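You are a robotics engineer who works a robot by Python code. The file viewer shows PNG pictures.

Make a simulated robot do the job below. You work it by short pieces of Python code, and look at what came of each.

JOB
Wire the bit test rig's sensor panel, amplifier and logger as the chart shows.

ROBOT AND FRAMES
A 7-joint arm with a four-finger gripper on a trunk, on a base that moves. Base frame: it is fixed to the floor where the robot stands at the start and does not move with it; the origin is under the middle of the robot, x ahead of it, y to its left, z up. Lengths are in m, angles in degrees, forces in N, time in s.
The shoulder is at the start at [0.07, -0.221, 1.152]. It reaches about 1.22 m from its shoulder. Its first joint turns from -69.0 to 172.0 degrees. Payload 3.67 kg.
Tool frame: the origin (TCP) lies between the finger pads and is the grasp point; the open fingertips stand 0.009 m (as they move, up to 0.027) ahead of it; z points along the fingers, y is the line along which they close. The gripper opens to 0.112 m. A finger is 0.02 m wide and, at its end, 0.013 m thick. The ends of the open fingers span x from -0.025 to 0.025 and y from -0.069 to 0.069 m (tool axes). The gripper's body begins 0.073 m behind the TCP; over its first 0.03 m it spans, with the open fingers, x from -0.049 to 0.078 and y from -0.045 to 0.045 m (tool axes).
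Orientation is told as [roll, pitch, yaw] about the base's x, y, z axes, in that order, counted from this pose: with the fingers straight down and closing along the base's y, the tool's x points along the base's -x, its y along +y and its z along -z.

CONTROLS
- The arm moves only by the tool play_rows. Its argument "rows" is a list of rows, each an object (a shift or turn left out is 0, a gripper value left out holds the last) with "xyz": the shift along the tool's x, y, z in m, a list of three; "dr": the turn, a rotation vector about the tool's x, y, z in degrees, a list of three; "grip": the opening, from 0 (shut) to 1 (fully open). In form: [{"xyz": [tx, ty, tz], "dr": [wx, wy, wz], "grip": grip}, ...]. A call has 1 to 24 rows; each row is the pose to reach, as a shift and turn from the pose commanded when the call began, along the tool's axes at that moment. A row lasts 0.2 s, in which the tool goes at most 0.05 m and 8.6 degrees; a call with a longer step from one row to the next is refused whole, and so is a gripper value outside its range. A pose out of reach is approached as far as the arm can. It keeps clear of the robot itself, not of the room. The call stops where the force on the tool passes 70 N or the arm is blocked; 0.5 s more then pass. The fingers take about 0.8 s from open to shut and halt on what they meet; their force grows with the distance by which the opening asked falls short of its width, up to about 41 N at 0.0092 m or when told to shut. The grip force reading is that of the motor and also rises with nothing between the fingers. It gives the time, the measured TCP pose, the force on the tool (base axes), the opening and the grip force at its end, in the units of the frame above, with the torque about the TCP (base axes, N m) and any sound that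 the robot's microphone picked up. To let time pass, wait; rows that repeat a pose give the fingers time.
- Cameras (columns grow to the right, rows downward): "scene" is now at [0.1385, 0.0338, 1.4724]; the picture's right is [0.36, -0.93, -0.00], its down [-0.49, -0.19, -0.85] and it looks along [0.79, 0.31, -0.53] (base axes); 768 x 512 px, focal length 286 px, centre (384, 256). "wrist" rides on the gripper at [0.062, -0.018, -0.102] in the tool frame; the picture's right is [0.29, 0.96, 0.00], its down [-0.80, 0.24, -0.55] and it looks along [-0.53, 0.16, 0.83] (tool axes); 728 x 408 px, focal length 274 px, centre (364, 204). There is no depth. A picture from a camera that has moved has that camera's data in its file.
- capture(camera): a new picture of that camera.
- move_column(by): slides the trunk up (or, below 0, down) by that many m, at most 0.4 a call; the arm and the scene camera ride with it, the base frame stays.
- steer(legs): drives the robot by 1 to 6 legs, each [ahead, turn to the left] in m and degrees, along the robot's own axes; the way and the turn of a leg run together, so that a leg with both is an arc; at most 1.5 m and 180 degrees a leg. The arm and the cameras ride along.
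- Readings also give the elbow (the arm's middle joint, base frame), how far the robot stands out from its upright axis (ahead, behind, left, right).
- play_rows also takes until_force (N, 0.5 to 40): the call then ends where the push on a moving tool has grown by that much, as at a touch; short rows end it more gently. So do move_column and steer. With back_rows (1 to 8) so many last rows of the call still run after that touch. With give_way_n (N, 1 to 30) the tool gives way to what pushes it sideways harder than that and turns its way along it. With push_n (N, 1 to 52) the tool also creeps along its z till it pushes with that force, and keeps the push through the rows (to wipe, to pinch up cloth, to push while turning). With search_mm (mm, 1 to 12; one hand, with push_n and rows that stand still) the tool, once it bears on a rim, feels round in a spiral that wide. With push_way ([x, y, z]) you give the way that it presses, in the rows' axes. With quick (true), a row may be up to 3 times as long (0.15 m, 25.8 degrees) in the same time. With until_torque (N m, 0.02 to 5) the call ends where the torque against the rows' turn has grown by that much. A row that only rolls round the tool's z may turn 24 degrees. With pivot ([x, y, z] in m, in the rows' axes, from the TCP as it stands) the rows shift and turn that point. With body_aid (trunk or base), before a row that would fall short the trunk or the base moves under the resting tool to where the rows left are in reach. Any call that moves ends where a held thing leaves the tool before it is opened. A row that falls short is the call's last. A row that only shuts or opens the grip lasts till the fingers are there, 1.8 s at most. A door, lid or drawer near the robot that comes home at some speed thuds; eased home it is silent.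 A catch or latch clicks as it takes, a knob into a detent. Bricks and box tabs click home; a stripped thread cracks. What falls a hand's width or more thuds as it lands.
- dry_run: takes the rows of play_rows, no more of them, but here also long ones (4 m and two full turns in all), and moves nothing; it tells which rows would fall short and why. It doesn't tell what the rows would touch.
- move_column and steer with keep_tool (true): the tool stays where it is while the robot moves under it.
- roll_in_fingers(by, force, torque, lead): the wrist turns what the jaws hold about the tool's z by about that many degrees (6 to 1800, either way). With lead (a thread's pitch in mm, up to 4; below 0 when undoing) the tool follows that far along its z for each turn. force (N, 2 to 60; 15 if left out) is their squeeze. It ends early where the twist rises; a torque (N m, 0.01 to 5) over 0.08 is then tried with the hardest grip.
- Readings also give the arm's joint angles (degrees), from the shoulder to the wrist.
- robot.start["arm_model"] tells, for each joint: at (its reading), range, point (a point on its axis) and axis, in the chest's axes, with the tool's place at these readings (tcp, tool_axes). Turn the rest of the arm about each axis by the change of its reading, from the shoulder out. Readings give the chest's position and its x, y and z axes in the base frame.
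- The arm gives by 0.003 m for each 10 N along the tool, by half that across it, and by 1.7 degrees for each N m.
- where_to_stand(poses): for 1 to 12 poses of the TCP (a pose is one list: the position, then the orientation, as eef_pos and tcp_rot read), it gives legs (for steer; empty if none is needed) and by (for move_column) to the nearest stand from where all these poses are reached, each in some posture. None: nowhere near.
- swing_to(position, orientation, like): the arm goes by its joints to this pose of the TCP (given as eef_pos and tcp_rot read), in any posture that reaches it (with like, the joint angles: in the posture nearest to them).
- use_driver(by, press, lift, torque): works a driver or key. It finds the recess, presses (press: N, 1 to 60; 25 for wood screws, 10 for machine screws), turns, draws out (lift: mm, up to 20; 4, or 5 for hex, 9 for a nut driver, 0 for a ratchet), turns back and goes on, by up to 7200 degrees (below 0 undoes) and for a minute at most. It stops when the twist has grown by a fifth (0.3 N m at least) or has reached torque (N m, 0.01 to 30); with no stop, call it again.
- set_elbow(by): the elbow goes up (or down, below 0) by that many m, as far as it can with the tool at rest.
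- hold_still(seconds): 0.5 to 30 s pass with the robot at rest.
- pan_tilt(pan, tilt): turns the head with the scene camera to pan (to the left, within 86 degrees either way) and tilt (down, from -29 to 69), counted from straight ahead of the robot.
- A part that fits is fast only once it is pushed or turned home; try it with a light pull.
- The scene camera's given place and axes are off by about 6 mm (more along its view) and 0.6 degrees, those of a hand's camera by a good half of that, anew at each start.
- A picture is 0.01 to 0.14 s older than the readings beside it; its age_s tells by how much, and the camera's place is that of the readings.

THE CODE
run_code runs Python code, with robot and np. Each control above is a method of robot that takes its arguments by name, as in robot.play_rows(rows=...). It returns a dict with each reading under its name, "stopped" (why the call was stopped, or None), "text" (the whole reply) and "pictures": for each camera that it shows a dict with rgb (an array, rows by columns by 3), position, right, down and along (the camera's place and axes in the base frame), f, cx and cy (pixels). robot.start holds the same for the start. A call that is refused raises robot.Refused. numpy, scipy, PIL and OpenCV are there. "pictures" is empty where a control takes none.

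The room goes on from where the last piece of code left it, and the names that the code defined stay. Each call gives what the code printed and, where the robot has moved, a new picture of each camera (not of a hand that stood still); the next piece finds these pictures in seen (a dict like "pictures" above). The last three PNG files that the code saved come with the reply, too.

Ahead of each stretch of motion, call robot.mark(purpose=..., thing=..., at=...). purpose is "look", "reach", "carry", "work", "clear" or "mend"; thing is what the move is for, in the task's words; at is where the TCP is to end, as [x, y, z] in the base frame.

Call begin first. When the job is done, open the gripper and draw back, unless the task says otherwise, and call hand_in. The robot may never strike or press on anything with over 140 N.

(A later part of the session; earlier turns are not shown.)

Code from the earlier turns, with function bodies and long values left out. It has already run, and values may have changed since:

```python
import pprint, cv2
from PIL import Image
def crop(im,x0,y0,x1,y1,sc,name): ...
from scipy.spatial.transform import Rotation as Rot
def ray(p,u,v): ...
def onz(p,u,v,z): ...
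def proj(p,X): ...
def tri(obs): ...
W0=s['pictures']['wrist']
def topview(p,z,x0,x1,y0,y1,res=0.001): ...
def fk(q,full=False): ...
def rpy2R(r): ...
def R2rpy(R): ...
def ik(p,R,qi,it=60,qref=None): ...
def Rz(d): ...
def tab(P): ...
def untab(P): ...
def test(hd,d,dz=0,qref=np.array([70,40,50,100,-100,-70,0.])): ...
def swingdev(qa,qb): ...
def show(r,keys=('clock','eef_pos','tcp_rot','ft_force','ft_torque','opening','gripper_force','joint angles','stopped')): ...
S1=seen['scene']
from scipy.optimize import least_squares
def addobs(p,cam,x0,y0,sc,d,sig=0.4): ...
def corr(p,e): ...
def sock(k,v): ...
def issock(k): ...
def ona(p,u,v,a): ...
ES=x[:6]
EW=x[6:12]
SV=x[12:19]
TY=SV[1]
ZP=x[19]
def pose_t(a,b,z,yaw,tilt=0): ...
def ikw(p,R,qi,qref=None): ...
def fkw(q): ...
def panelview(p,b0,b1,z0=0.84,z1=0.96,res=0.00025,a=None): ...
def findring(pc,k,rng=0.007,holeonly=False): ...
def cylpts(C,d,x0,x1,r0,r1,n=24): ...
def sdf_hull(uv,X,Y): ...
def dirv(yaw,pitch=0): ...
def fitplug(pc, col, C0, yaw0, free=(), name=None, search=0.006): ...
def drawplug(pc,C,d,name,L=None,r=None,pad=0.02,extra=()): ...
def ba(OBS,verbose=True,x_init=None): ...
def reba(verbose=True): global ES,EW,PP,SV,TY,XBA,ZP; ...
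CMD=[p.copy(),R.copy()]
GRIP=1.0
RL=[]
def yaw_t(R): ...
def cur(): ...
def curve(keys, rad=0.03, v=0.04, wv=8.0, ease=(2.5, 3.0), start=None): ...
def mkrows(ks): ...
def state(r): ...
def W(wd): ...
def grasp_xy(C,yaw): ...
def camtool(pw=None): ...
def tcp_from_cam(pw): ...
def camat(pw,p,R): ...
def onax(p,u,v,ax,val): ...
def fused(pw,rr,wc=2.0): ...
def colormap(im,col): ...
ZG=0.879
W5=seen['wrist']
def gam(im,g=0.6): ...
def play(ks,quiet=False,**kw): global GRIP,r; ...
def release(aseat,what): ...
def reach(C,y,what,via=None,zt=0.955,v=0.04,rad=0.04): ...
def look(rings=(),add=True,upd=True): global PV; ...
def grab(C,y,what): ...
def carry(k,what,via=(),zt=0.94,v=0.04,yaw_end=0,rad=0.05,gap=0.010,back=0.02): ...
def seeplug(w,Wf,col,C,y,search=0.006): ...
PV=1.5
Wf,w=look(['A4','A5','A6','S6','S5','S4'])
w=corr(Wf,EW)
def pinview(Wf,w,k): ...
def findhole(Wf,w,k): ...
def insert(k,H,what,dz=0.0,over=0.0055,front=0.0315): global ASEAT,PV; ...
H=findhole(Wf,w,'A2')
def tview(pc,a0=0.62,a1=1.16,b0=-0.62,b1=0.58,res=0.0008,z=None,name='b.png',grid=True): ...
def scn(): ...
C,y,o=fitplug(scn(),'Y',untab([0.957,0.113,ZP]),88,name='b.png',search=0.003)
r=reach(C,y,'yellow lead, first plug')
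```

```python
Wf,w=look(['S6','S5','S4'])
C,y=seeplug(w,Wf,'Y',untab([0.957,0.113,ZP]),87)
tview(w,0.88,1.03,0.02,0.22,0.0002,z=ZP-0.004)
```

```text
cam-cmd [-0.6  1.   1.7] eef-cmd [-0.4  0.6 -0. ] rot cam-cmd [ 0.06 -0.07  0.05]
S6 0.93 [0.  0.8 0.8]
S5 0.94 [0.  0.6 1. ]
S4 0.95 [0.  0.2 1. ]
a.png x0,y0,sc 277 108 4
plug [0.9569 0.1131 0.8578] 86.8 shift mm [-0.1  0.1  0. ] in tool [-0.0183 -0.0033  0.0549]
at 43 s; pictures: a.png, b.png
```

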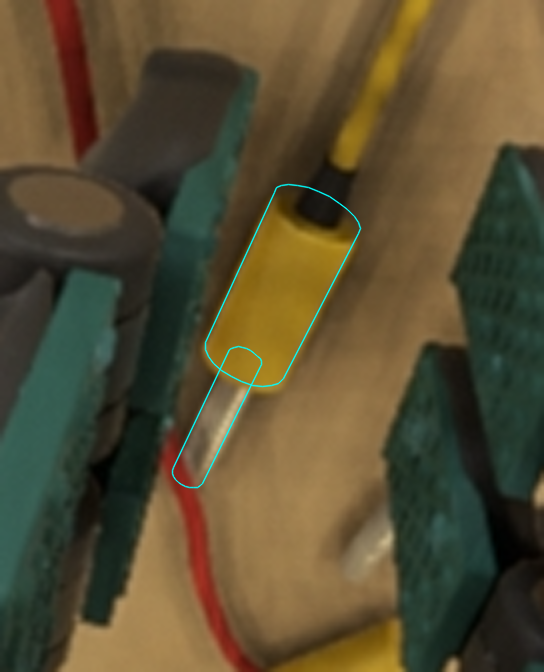

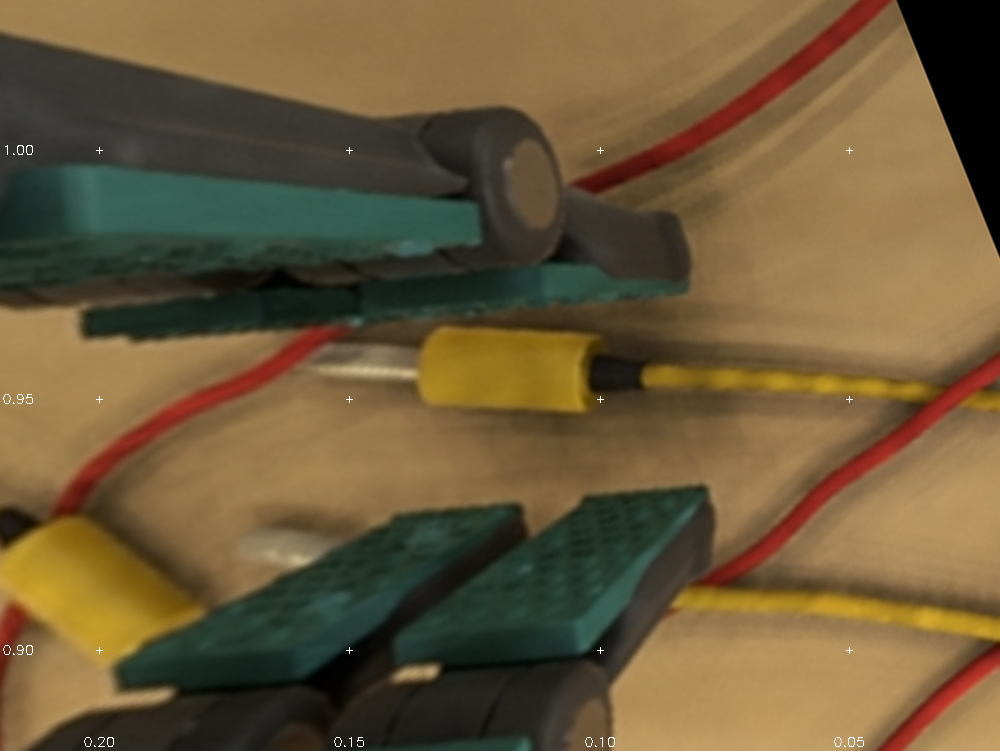

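```python
crop(Wf['rgb'],380,0,560,190,6,'a.png')
tview(corr(W0,EW),0.62,1.10,-0.36,0.22,0.0004,name='b.png')
```

```text
at 43 s; pictures: a.png, b.png
```

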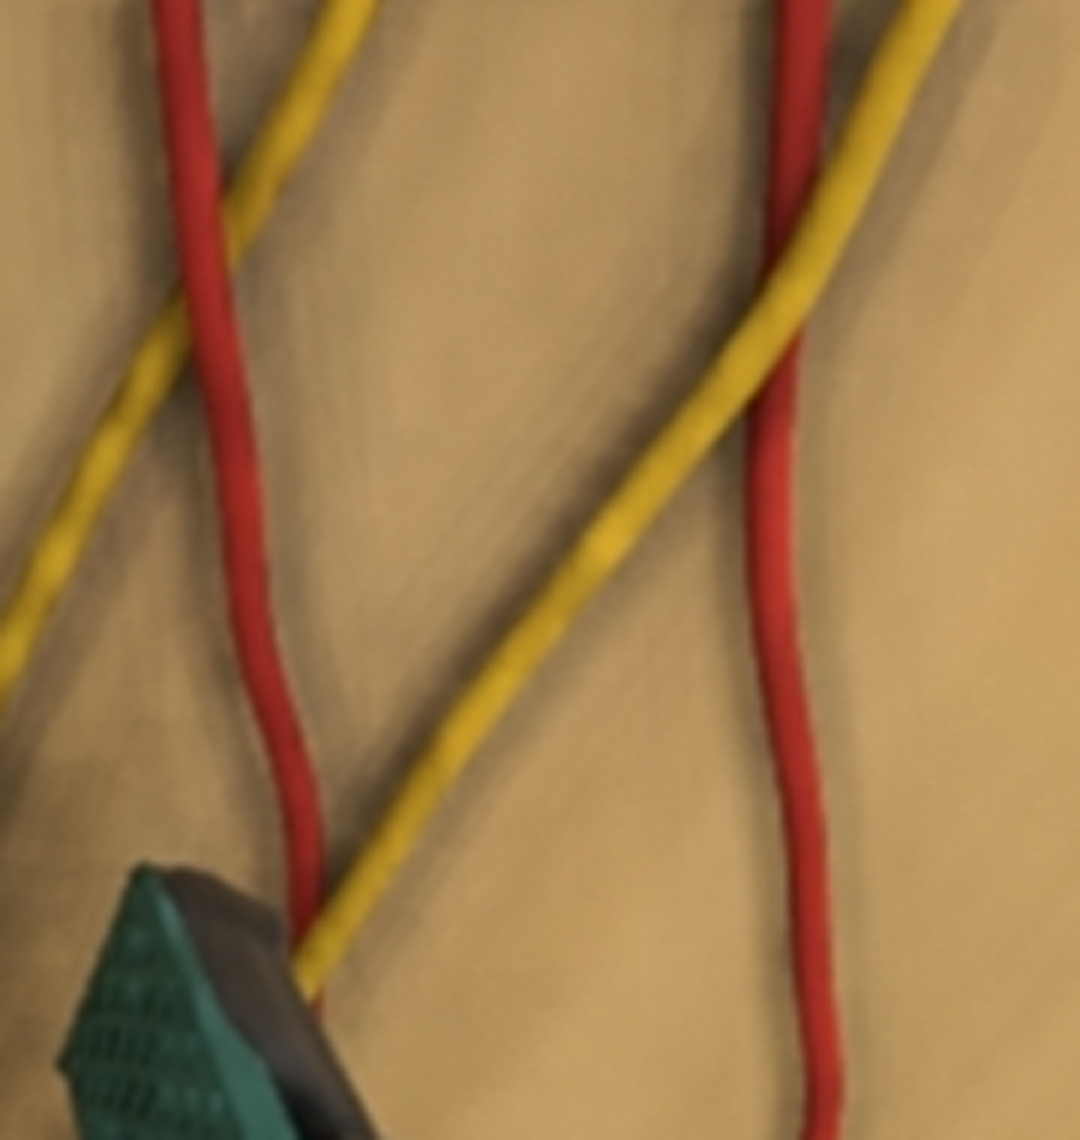

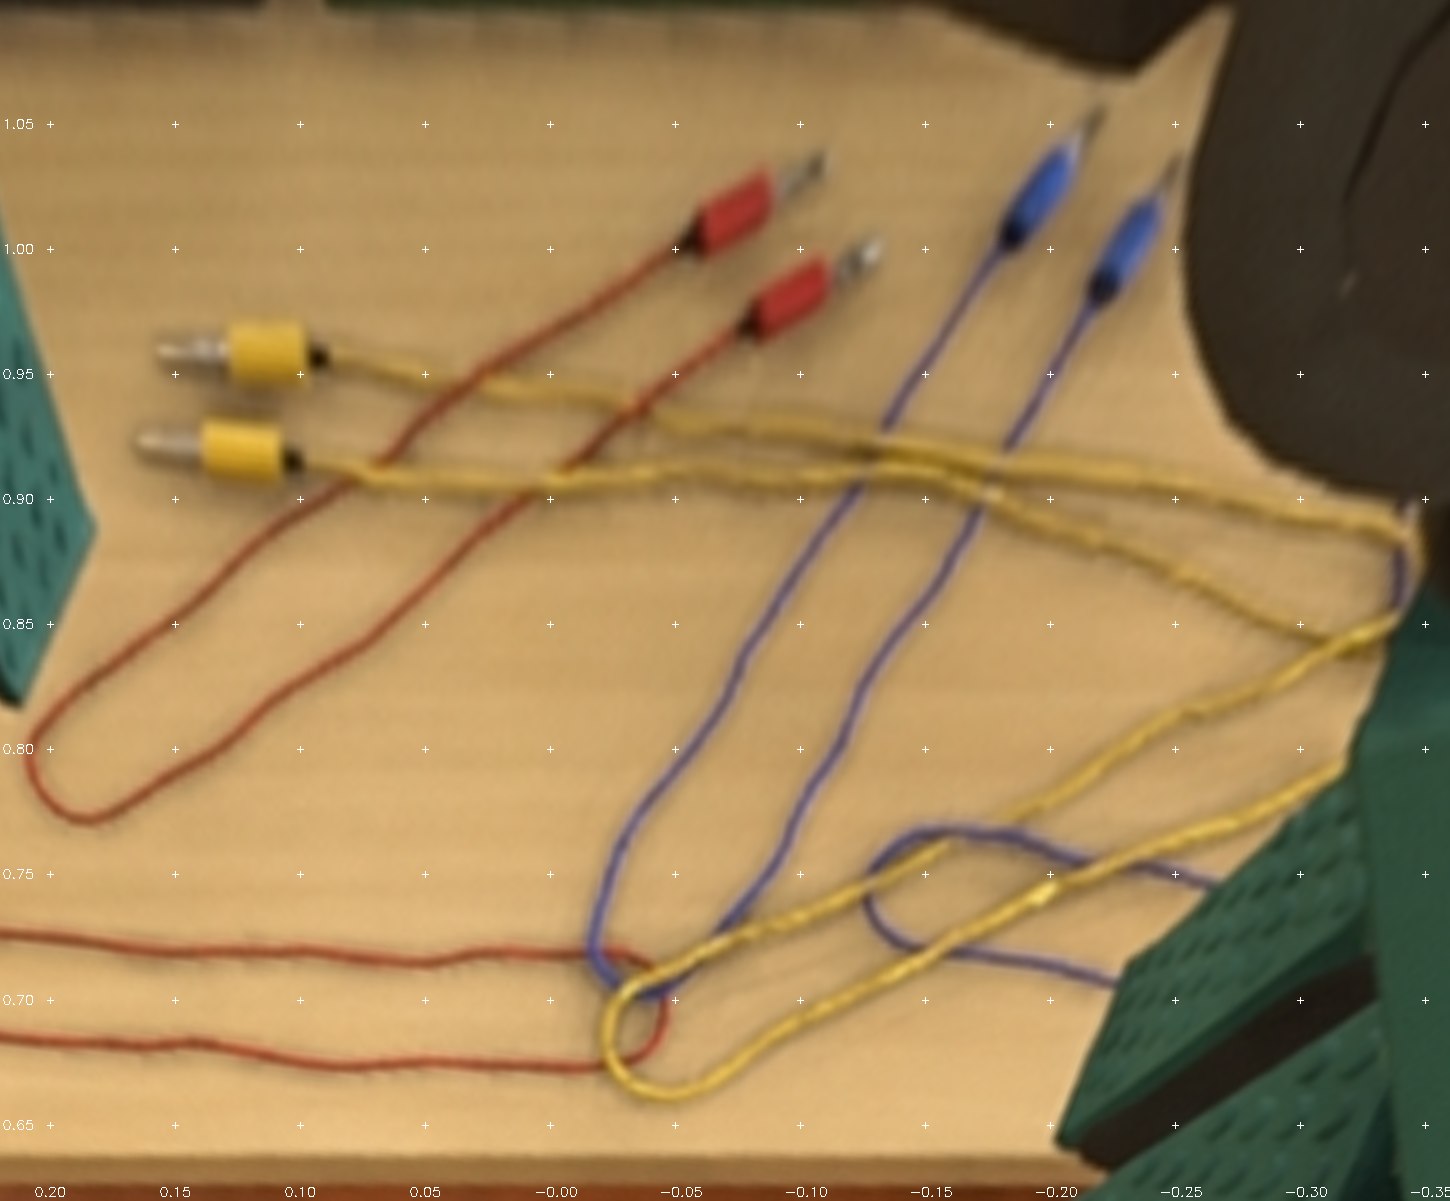

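```python
def grab(C,y,what,wo=None,zg=None):
    g=grasp_xy(C,y);c0=cur();ks=[];zg=zg or ZG
    y=y+360*np.round((c0[3]-y)/360);gr=GRIP if wo is None else W(wo)
    ts=[(0.55,0.08),(1,0.3),(1,0.62),(1,0.87),(1,1.0)]
    if abs(y-c0[3])>13 or np.linalg.norm(g-c0[:2])>0.01:
        n=int(max(np.ceil(abs(y-c0[3])/7),3));ts=[((i+1)/n,0.2*(i+1)/n) for i in range(n)]+ts[2:]
    for t,f in ts:
        ks.append(np.r_[c0[:2]+(g-c0[:2])*t,c0[2]+(zg-c0[2])*f,c0[3]+(y-c0[3])*t,gr])
    ks.append(ks[-1].copy());k=ks[-1].copy();k[4]=0;ks.append(k)
    robot.mark(purpose='reach',thing=what,at=[float(v) for v in untab([g[0],g[1],zg])])
    return play(ks)
def held(): return abs(r['opening']-0.0148)<0.0008 and not r['stopped']
r=grab(C,y,'yellow lead, first plug',wo=0.025)
crop(gam(robot.capture(camera='wrist')['pictures']['wrist']['rgb']),280,110,430,300,4,'b.png')
if held():
    r=carry('S6','yellow plug to SENSOR SHOCK',zt=0.92)
```

```text
t 44.6 tcp [0.9574 0.0953 0.8788] yaw 86.5 tilt [0.  0.4] err mm [ 1.4 -1.2 -0.2] F [ 2.2 -1.5  3.8] T [ 0.08 -0.13 -0.05] open 0.0148 gf 40.8 q [106.6, 40.9, 64.2, 121.5, -86.8, -70.7, 3.7] elb [ 0.92 -0.36  1.26] stopped None
   > mean force: [1.37, 0.71, 4.84]
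   > joints allow a turn about the tool's z of: [170.0, -170.0]
14 rows; tip nearest to panel 0.0085
t 47.9 tcp [1.0317 0.1472 0.911 ] yaw 0.1 tilt [-0.2 -0. ] err mm [ 0.1 -1.3  0.3] F [-0.8 -1.5 -0.2] T [-0.01  0.03  0.  ] open 0.0148 gf 41.2 q [109.2, 33.3, 63.5, 108.7, -79.0, -70.5, 82.6] elb [ 0.94 -0.3   1.28] stopped None
   > joints allow a turn about the tool's z of: [90.0, -250.0]
at 48 s; pictures: scene, wrist, b.png
```

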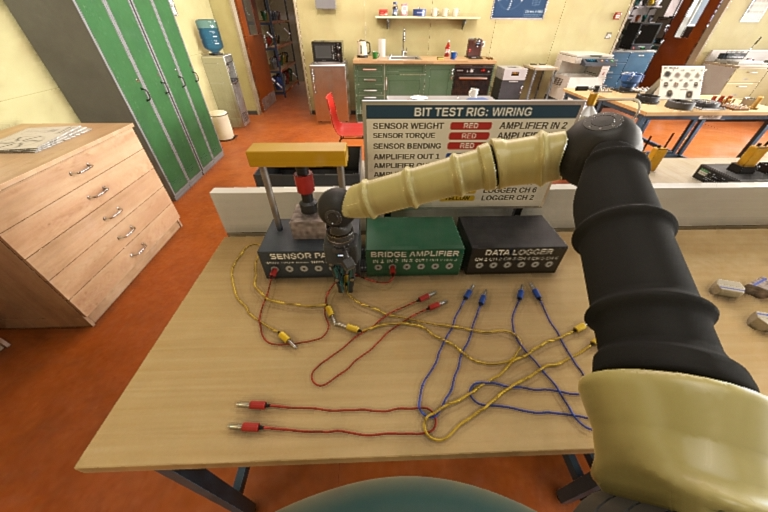

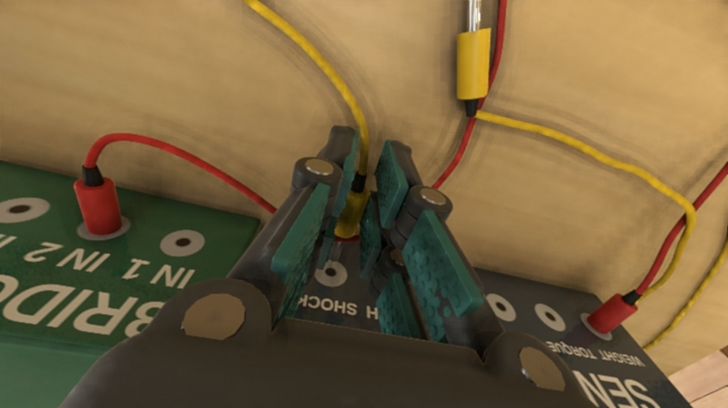

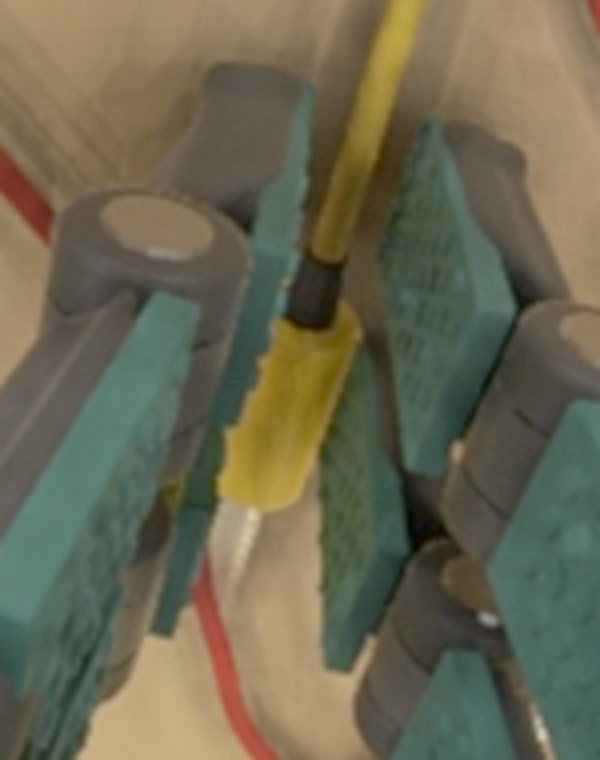

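```python
Wf,w=look(['A1','S3','S2'])
crop(gam(Wf['rgb']),295,165,395,295,8,'a.png')
crop(gam(seen['scene']['rgb']),290,245,420,350,10,'b.png')
tview(scn(),name='c.png')
```

```text
cam-cmd [-0.  -1.7  1.7] eef-cmd [ 0.1 -1.3  0.3] rot cam-cmd [-0.11  0.12  0.1 ]
A1 0.95 [ 0.  -0.6 -0.2]
S3 0.92 [ 0.   0.  -0.2]
S2 0.96 [-0.  -0.2 -0.2]
at 48 s; pictures: a.png, b.png, c.png
```

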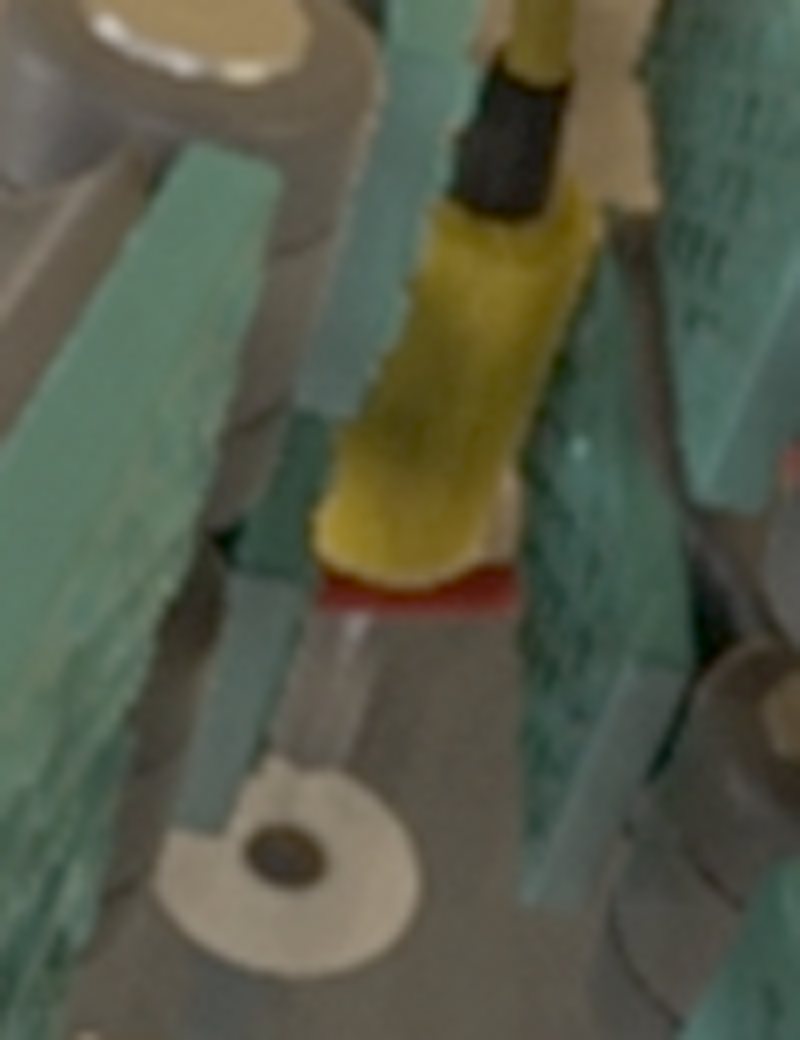

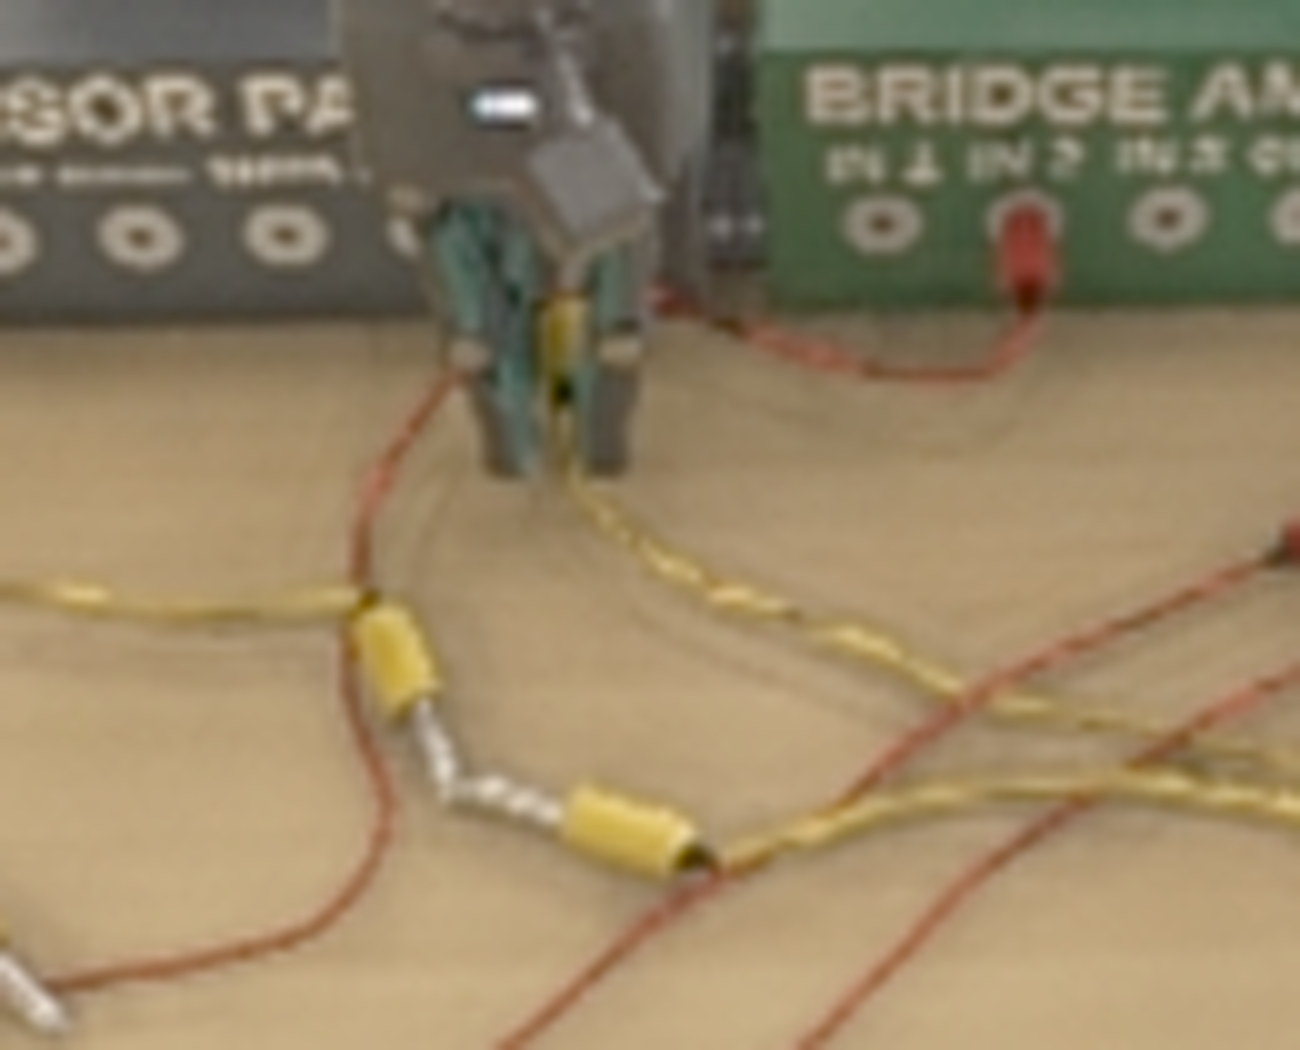

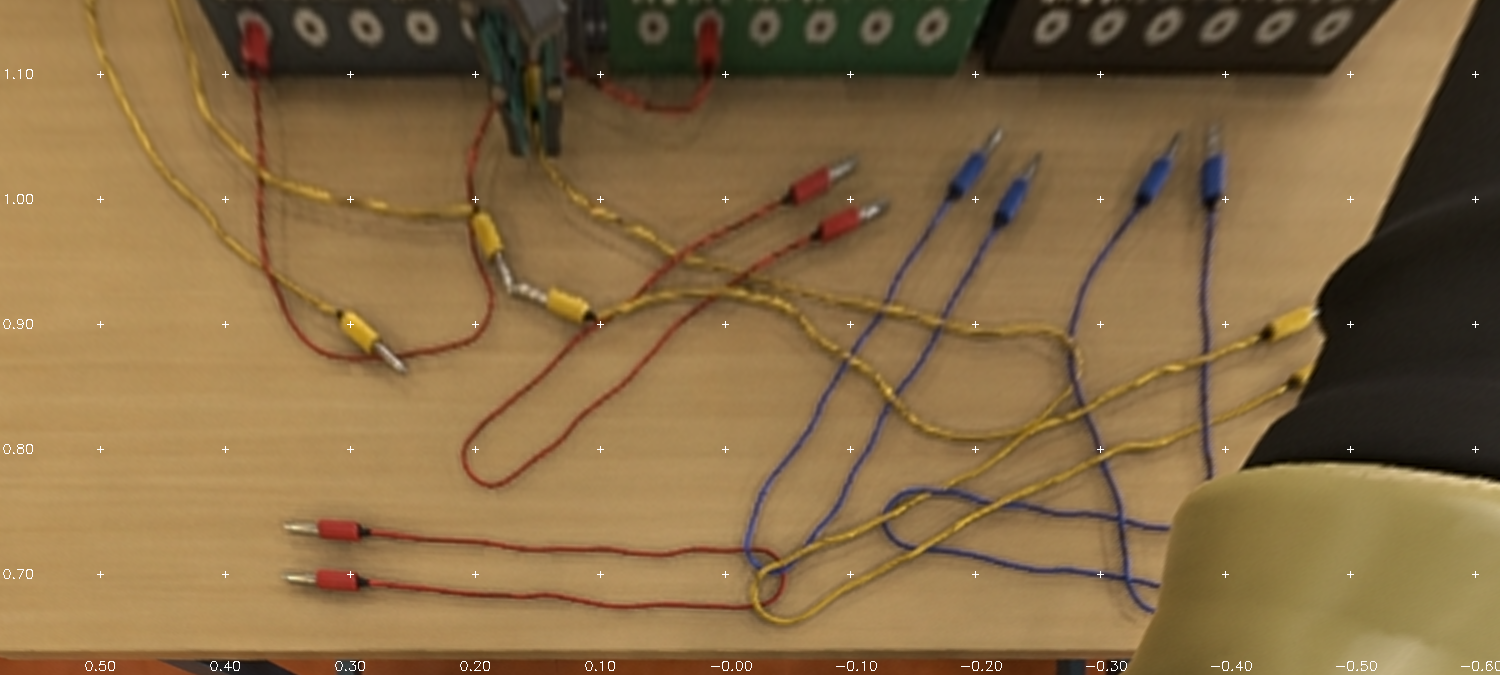

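```python
c0=cur();print(c0)
ks=curve([[1.022,0.146,0.884,0,0],[0.985,0.144,0.8825,0,0]],rad=0.015,v=0.015,ease=(2,2))
robot.mark(purpose='mend',thing='shed the red lead from the yellow plug\'s pin',at=[float(v) for v in untab([0.985,0.144,0.8825])])
r=play(ks)
```

```text
[1.0317 0.1479 0.9111 0.     0.    ]
t 49.6 tcp [0.9867 0.1444 0.8794] yaw 0.1 tilt [-0.1 -0. ] err mm [ 1.7  0.4 -3.1] F [ 0.   0.1 -0.5] T [ 0.01 -0.    0.03] open 0.0148 gf 40.5 q [108.4, 33.7, 61.8, 114.7, -82.7, -67.9, 88.7] elb [ 0.94 -0.3   1.28] stopped None
   > joints allow a turn about the tool's z of: [80.0, -260.0]
at 50 s; pictures: scene, wrist
```

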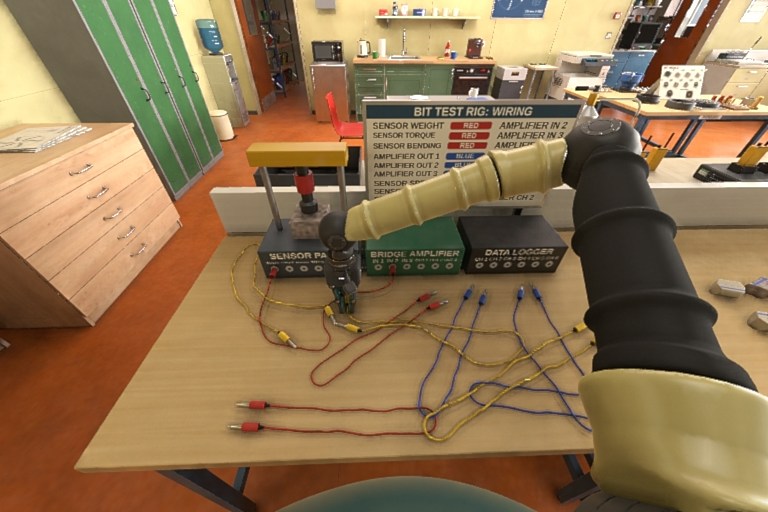

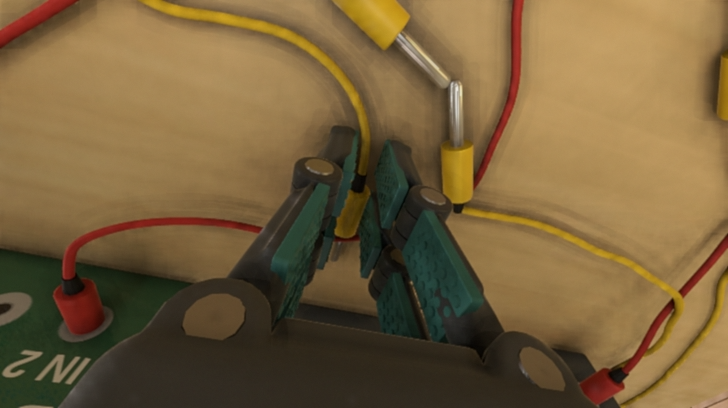

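```python
crop(gam(seen['wrist']['rgb']),295,165,395,295,6,'a.png')
def k6(k):
    k=np.array(k,float);return k if len(k)==6 else np.r_[k,0.]
def tilt_t(R): return np.degrees(np.arcsin(-R[2,0]))
def cur6(): return np.r_[cur(),tilt_t(CMD[1])]
def P6(k):
    k=k6(k);return pose_t(k[0],k[1],k[2],k[3],k[5])
def curve(keys,rad=0.03,v=0.04,wv=8.0,ease=(2.5,3.0),start=None):
    K=[cur6() if start is None else k6(start)]+[k6(k) for k in keys]
    K[0][3]+=360*np.round((K[1][3]-K[0][3])/360)
    rads=rad if hasattr(rad,'__len__') else [rad]*len(K)
    D=[K[0]]
    for i in range(1,len(K)-1):
        l0=np.linalg.norm((K[i]-K[i-1])[:3])+1e-9;l1=np.linalg.norm((K[i+1]-K[i])[:3])+1e-9
        f0=min(rads[i-1]/l0,1.0 if i==1 else 0.5);f1=min(rads[i-1]/l1,1.0 if i==len(K)-2 else 0.5)
        A=K[i]+(K[i-1]-K[i])*f0;B=K[i]+(K[i+1]-K[i])*f1
        for t in np.linspace(0,1,20):D.append((1-t)**2*A+2*t*(1-t)*K[i]+t*t*B)
    D.append(K[-1]);D=np.array(D);d=np.diff(D,axis=0)
    ds=np.maximum(np.maximum(np.linalg.norm(d[:,:3],axis=1)/v,np.hypot(d[:,3],d[:,5])/wv),np.abs(d[:,4])/0.25)+1e-9
    S=np.r_[0,np.cumsum(ds)];T=S[-1]
    for n in range(1,200):
        t=np.arange(n)+0.5;sp=np.minimum(1,np.minimum(t/ease[0] if ease[0] else 1,(n-t)/ease[1] if ease[1] else 1))*np.ones(n)
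        if sp.sum()>=T:break
    u=np.cumsum(sp)/sp.sum()*T
    return [np.array([np.interp(x,S,D[:,j]) for j in range(6)]) for x in u]
def mkrows(ks):
    rows=[]
    for k in ks:
        p,R=P6(k)
        rows.append({'xyz':[float(x) for x in CMD[1].T@(p-CMD[0])],'dr':[float(x) for x in np.degrees(Rot.from_matrix(CMD[1].T@R).as_rotvec())],'grip':float(np.clip(k[4],0,1))})
    return rows
def play(ks,quiet=False,**kw):
    global GRIP,r
    ks=[k6(k) for k in ks]
    chunks=[ks] if len(ks)<=24 else [list(c) for c in np.array_split(np.array(ks),int(np.ceil(len(ks)/24)))]
    for c in chunks:
        r=robot.play_rows(rows=mkrows(c),**kw);RL.append({k:v for k,v in r.items() if k!='pictures'})
        c0=cur6();CMD[0],CMD[1]=P6(c[-1]);GRIP=float(c[-1][4])
        if not quiet or r['stopped']:state(r)
        if r['stopped']:
            c0[3]+=360*np.round((c[0][3]-c0[3])/360)
            K=np.array([c0]+list(c));P=tab(np.array(r['eef_pos']));best=None
            for A,B in zip(K[:-1],K[1:]):
                d=(B-A)[:3];u=np.clip((P-A[:3])@d/(d@d+1e-12),0,1);k=A+(B-A)*u;e=np.linalg.norm(k[:3]-P)
                if best is None or e<best[0]:best=(e,k)
            CMD[0],CMD[1]=P6(best[1]);GRIP=float(best[1][4]);print('   (commanded pose set on the line, off by %.4f)'%best[0]);break
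    return r
print(tilt_t(pose_t(1,0,1,30,-20)[1]),yaw_t(pose_t(1,0,1,30,-20)[1]))
ks=curve([[0.972,0.142,0.905,0,0,-14],[0.935,0.138,0.935,0,0,-42]],rad=0.02,v=0.02,ease=(2,2))
for k in ks:
    p,R=P6(k);print(k,'tip',tab(p+R@[-0.061,0,0.0212]),'fing',tab(p+R@[-0.025,0,0.027])[[0,2]],'wrist',tab(p-R[:,2]*0.2215)[[0,2]])
print(robot.dry_run(rows=mkrows(ks))['text'])
```

```text
-19.999999999999996 30.0
[ 0.9834  0.1437  0.8853  0.      0.     -1.75  ] tip [1.0437 0.1437 0.8623] fing [1.0075 0.8576] wrist [0.9901 1.1067]
[ 0.9784  0.143   0.8936  0.      0.     -7.    ] tip [1.0363 0.143  0.8651] fing [0.9999 0.8637] wrist [1.0054 1.1134]
[  0.9709   0.142    0.9035   0.       0.     -14.    ] tip [1.025  0.142  0.8682] fing [0.9886 0.8712] wrist [1.0245 1.1184]
[  0.9626   0.141    0.9123   0.       0.     -21.    ] tip [1.0119 0.141  0.8706] fing [0.9762 0.8781] wrist [1.042 1.119]
[  0.9535   0.14     0.92     0.       0.     -28.    ] tip [0.9974 0.14   0.8726] fing [0.9629 0.8844] wrist [1.0575 1.1156]
[  0.9443   0.139    0.9275   0.       0.     -35.    ] tip [0.9821 0.139  0.8751] fing [0.9492 0.891 ] wrist [1.0713 1.1089]
[  0.9373   0.1383   0.9331   0.       0.     -40.25  ] tip [0.9702 0.1383 0.8775] fing [0.9389 0.8964] wrist [1.0804 1.1022]
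[  0.935   0.138   0.935   0.      0.    -42.   ] tip [0.9661 0.138  0.8784] fing [0.9355 0.8982] wrist [1.0832 1.0996]
every row is in reach
at 50 s; pictures: scene, wrist, a.png
```

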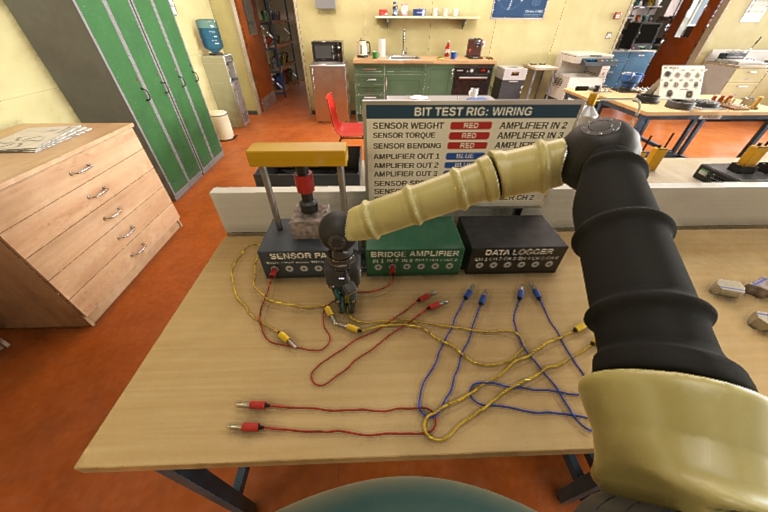

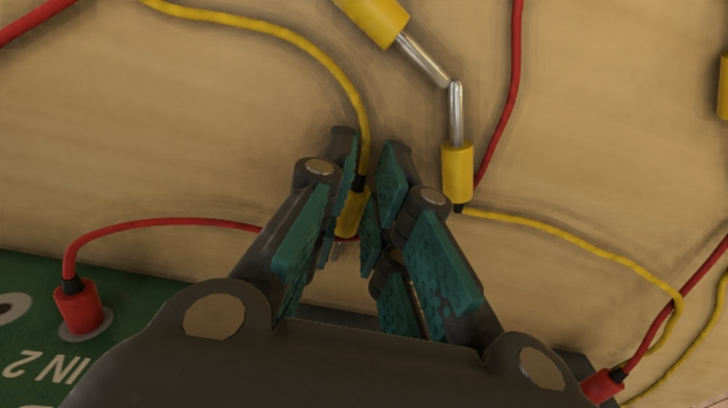

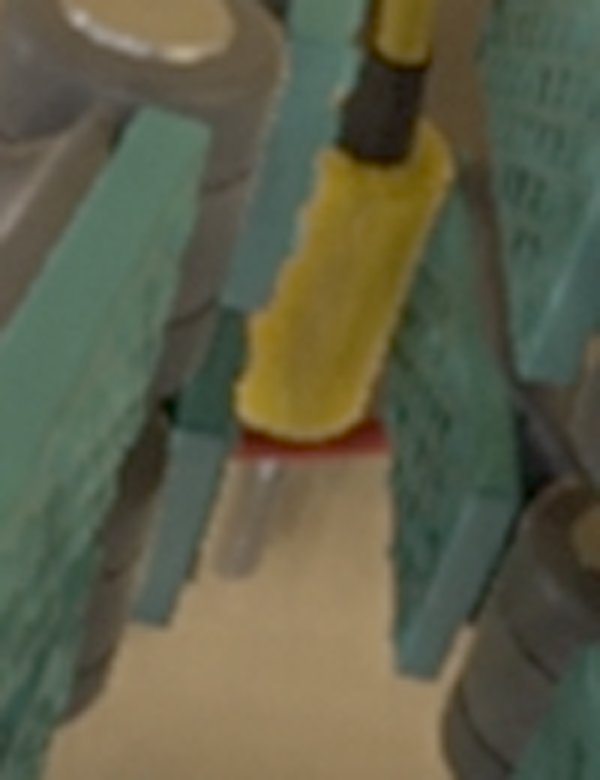

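```python
Wshed=seen['wrist']
robot.mark(purpose='mend',thing='shed the red lead from the yellow plug\'s pin',at=[float(v) for v in untab([0.935,0.138,0.935])])
r=play(ks)
```

```text
t 51.6 tcp [0.9357 0.1363 0.9334] yaw 0.3 tilt [-38.5  -0. ] err mm [ 0.7 -1.7 -1.6] F [ 0.4  0.4 -1.4] T [-0.01 -0.02  0.02] open 0.0145 gf 40.1 q [100.4, 35.1, 69.9, 102.1, -43.4, -86.5, 70.6] elb [ 0.95 -0.31  1.22] stopped None
   > joints allow a turn about the tool's z of: [160.0, -260.0]
at 52 s; pictures: scene, wrist
```

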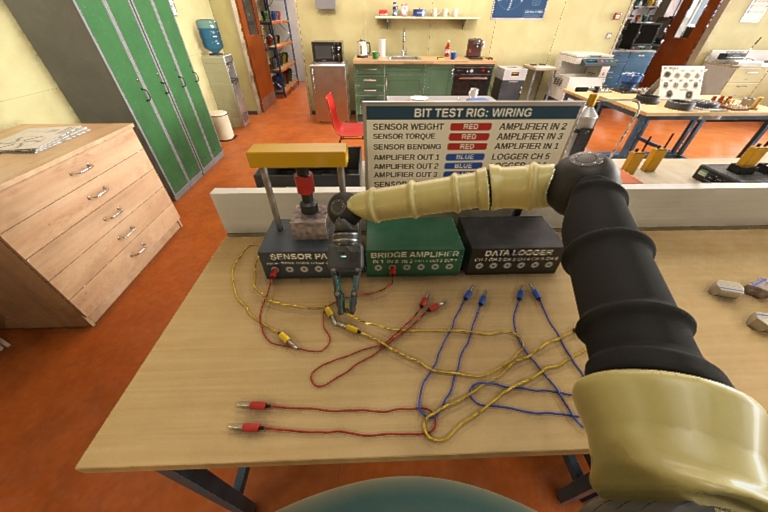

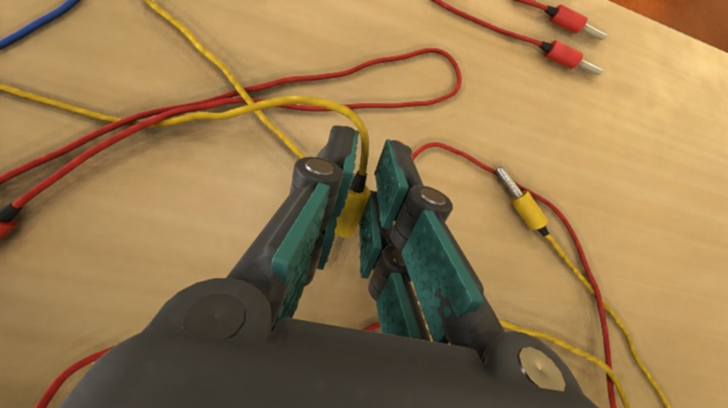

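```python
Wt=seen['wrist']
def stretch(im):
    f=im.astype(float);lo,hi=np.percentile(f,1),np.percentile(f,99.5);return (255*np.clip((f-lo)/(hi-lo),0,1)**0.7).astype(np.uint8)
ims=[stretch(p['rgb'][165:285,310:385]) for p in (W5,Wf,Wshed,Wt)]
Image.fromarray(cv2.resize(np.hstack(ims),None,fx=6,fy=6,interpolation=cv2.INTER_CUBIC)).save('a.png')
tview(scn(),name='c.png')
```

```text
at 52 s; pictures: a.png, c.png
```

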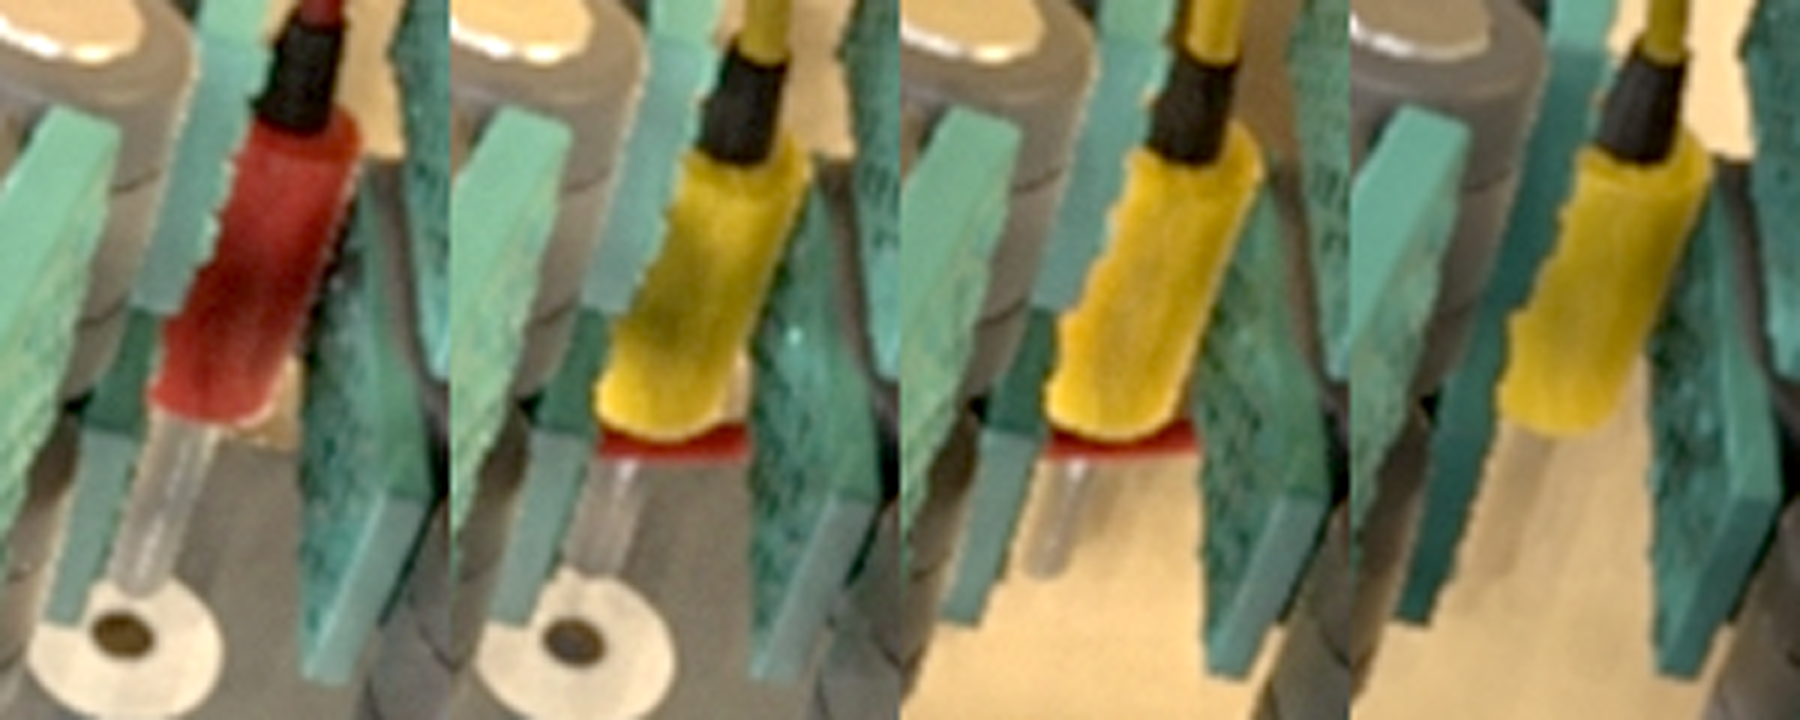

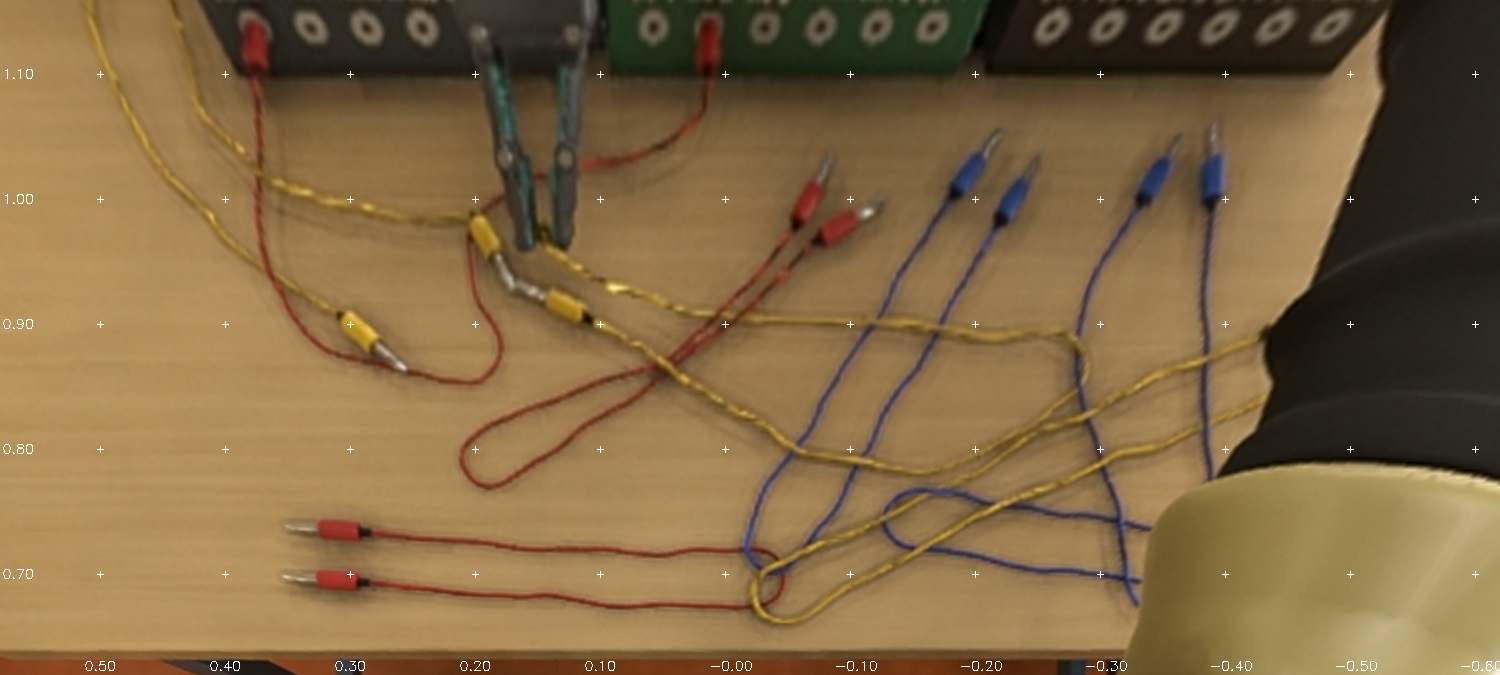

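```python
FE=np.array([[-0.025,0.002],[-0.015,0.0035],[0.015,0.0073],[0.043,0.0005]])
REF=np.array([(318,27),(298,135),(207,427),(135,597)])/6+[310,165]
def feats(x,z,p):
    d=np.array([-np.cos(np.radians(p)),0,-np.sin(np.radians(p))]);u=np.array([np.sin(np.radians(p)),0,-np.cos(np.radians(p))])
    return proj(camtool(),np.array([x,0,z])+np.outer(FE[:,0],d)+np.outer(FE[:,1],u))
print(feats(-0.0168,0.0212,0)-REF)
def inhand(px,zsig=0.0015):
    o=np.array(px,float);b=REF-feats(-0.0168,0.0212,0)
    f=least_squares(lambda v:np.r_[((feats(v[0]/1000,v[1]/1000,v[2])+b-o)/[0.8,0.4]).ravel(),(v[1]/1000-0.0212)/zsig],[-16.8,21.2,0])
    x,z,p=f.x;sd=np.sqrt(np.diag(np.linalg.inv(f.jac.T@f.jac)))
    print('x,z,pitch',f.x,'sd',sd,'res',np.round(f.fun,1),'tip',x-43*np.cos(np.radians(p)),z-43*np.sin(np.radians(p)))
    return x/1000,z/1000,p
o=np.array([(308,62),(285,166),(205,441),(140,580)])/6+[310,165]
inhand(o);inhand(o,0.01)
o2=np.array([(310,58),(287,163),(207,436),(141,578)])/6+[310,165]
inhand(o2)
```

```text
[[ 0.3945  1.2331]
 [-1.8322  1.554 ]
 [-1.4846  1.1498]
 [ 0.3712 -1.5548]]
x,z,pitch [-18.4439  20.7453  -5.5158] sd [0.693  0.9442 0.5429] res [ 0.7  0.6  1.3  0.2 -0.7 -1.4 -1.   0.6 -0.3] tip -61.244811216443296 24.878392449404362
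x,z,pitch [-18.2397  20.4615  -5.6401] sd [0.875  1.2013 0.6323] res [ 0.8  0.6  1.4  0.2 -0.6 -1.3 -1.   0.6 -0.1] tip -61.03155373932431 24.687474917632276
x,z,pitch [-18.1115  20.8515  -5.5054] sd [0.6895 0.9438 0.5442] res [ 0.5  0.6  1.1 -0.2 -0.9 -0.7 -1.1  0.3 -0.2] tip -60.91311450915569 24.9768892976036
at 52 s; pictures: none, as the robot has not moved
```

```python
X=tab(sock('S6',SV))
ks=curve([[0.975,0.143,0.932,0,0,-8],[1.028,X[1],0.9087,0,0,5.5]],rad=0.03,v=0.025,ease=(2,3))
print(np.array([tab(P6(k)[0]+P6(k)[1]@[-0.061,0,0.025]) for k in ks]))
robot.mark(purpose='carry',thing='yellow plug to SENSOR SHOCK',at=[float(v) for v in untab([1.066,X[1],0.9087])])
r=play(ks)
```

```text
[[0.9679 0.1383 0.8764]
 [0.9805 0.1391 0.8793]
 [0.997  0.1403 0.8838]
 [1.0141 0.1416 0.8884]
 [1.0323 0.1431 0.8926]
 [1.0543 0.1451 0.8946]
 [1.075  0.147  0.892 ]
 [1.0871 0.1482 0.8902]
 [1.0911 0.1485 0.8897]]
t 53.6 tcp [1.029  0.1486 0.9082] yaw 0.2 tilt [5.6 0. ] err mm [ 1.   0.1 -0.5] F [ 1.1  0.1 -0.4] T [-0.03 -0.02  0.01] open 0.0145 gf 40.7 q [110.4, 33.1, 61.6, 112.1, -85.8, -68.1, 87.9] elb [ 0.94 -0.3   1.3 ] stopped None
   > joints allow a turn about the tool's z of: [80.0, -260.0]
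at 54 s; pictures: scene, wrist
```

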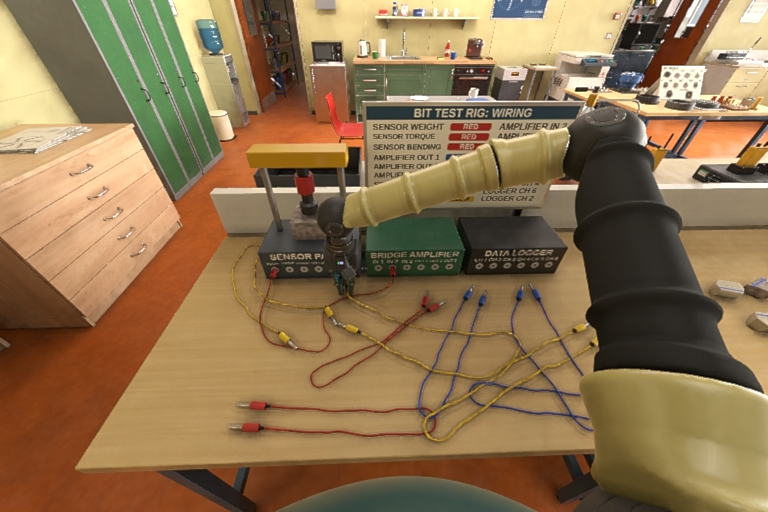

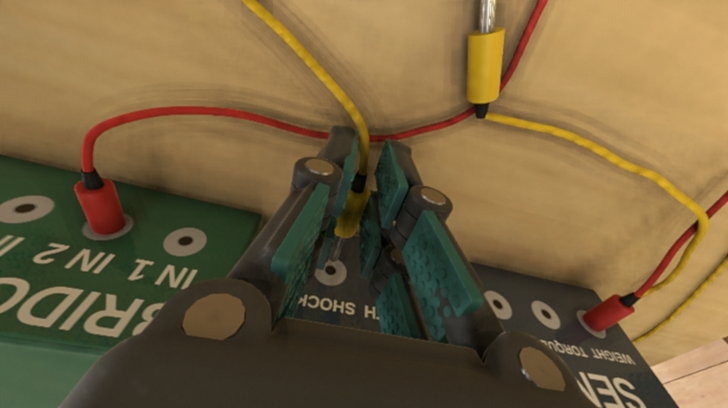

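```python
Wf,w=look(['A1','S3','S2'])
H=findhole(Wf,w,'S6')
Image.fromarray(cv2.resize(stretch(Wf['rgb'][165:285,310:385]),None,fx=6,fy=6,interpolation=cv2.INTER_CUBIC)).save('a.png')
print('hole rel TCP (table axes)',tab(Wf['R']@H),'plug centre',tab(Wf['R']@[-0.0183,0,0.0208]),'tip',tab(Wf['R']@[-0.061,0,0.0249]))
```

```text
cam-cmd [ 0.7 -1.1 -0.7] eef-cmd [ 1.   0.1 -0.5] rot cam-cmd [ 0.1  -0.28  0.29]
A1 0.95 [0.  0.4 1.4]
S3 0.86 [0.  0.4 1.2]
S2 0.95 [-0.  -0.2  1.4]
hole px [284. 842.] area 4810 in tool [-0.0707  0.0006  0.0244]
hole rel TCP (table axes) [ 0.0727  0.0008 -0.0173] plug centre [ 0.0203  0.0001 -0.0189] tip [ 0.0631  0.0002 -0.0188]
at 54 s; pictures: a.png
```

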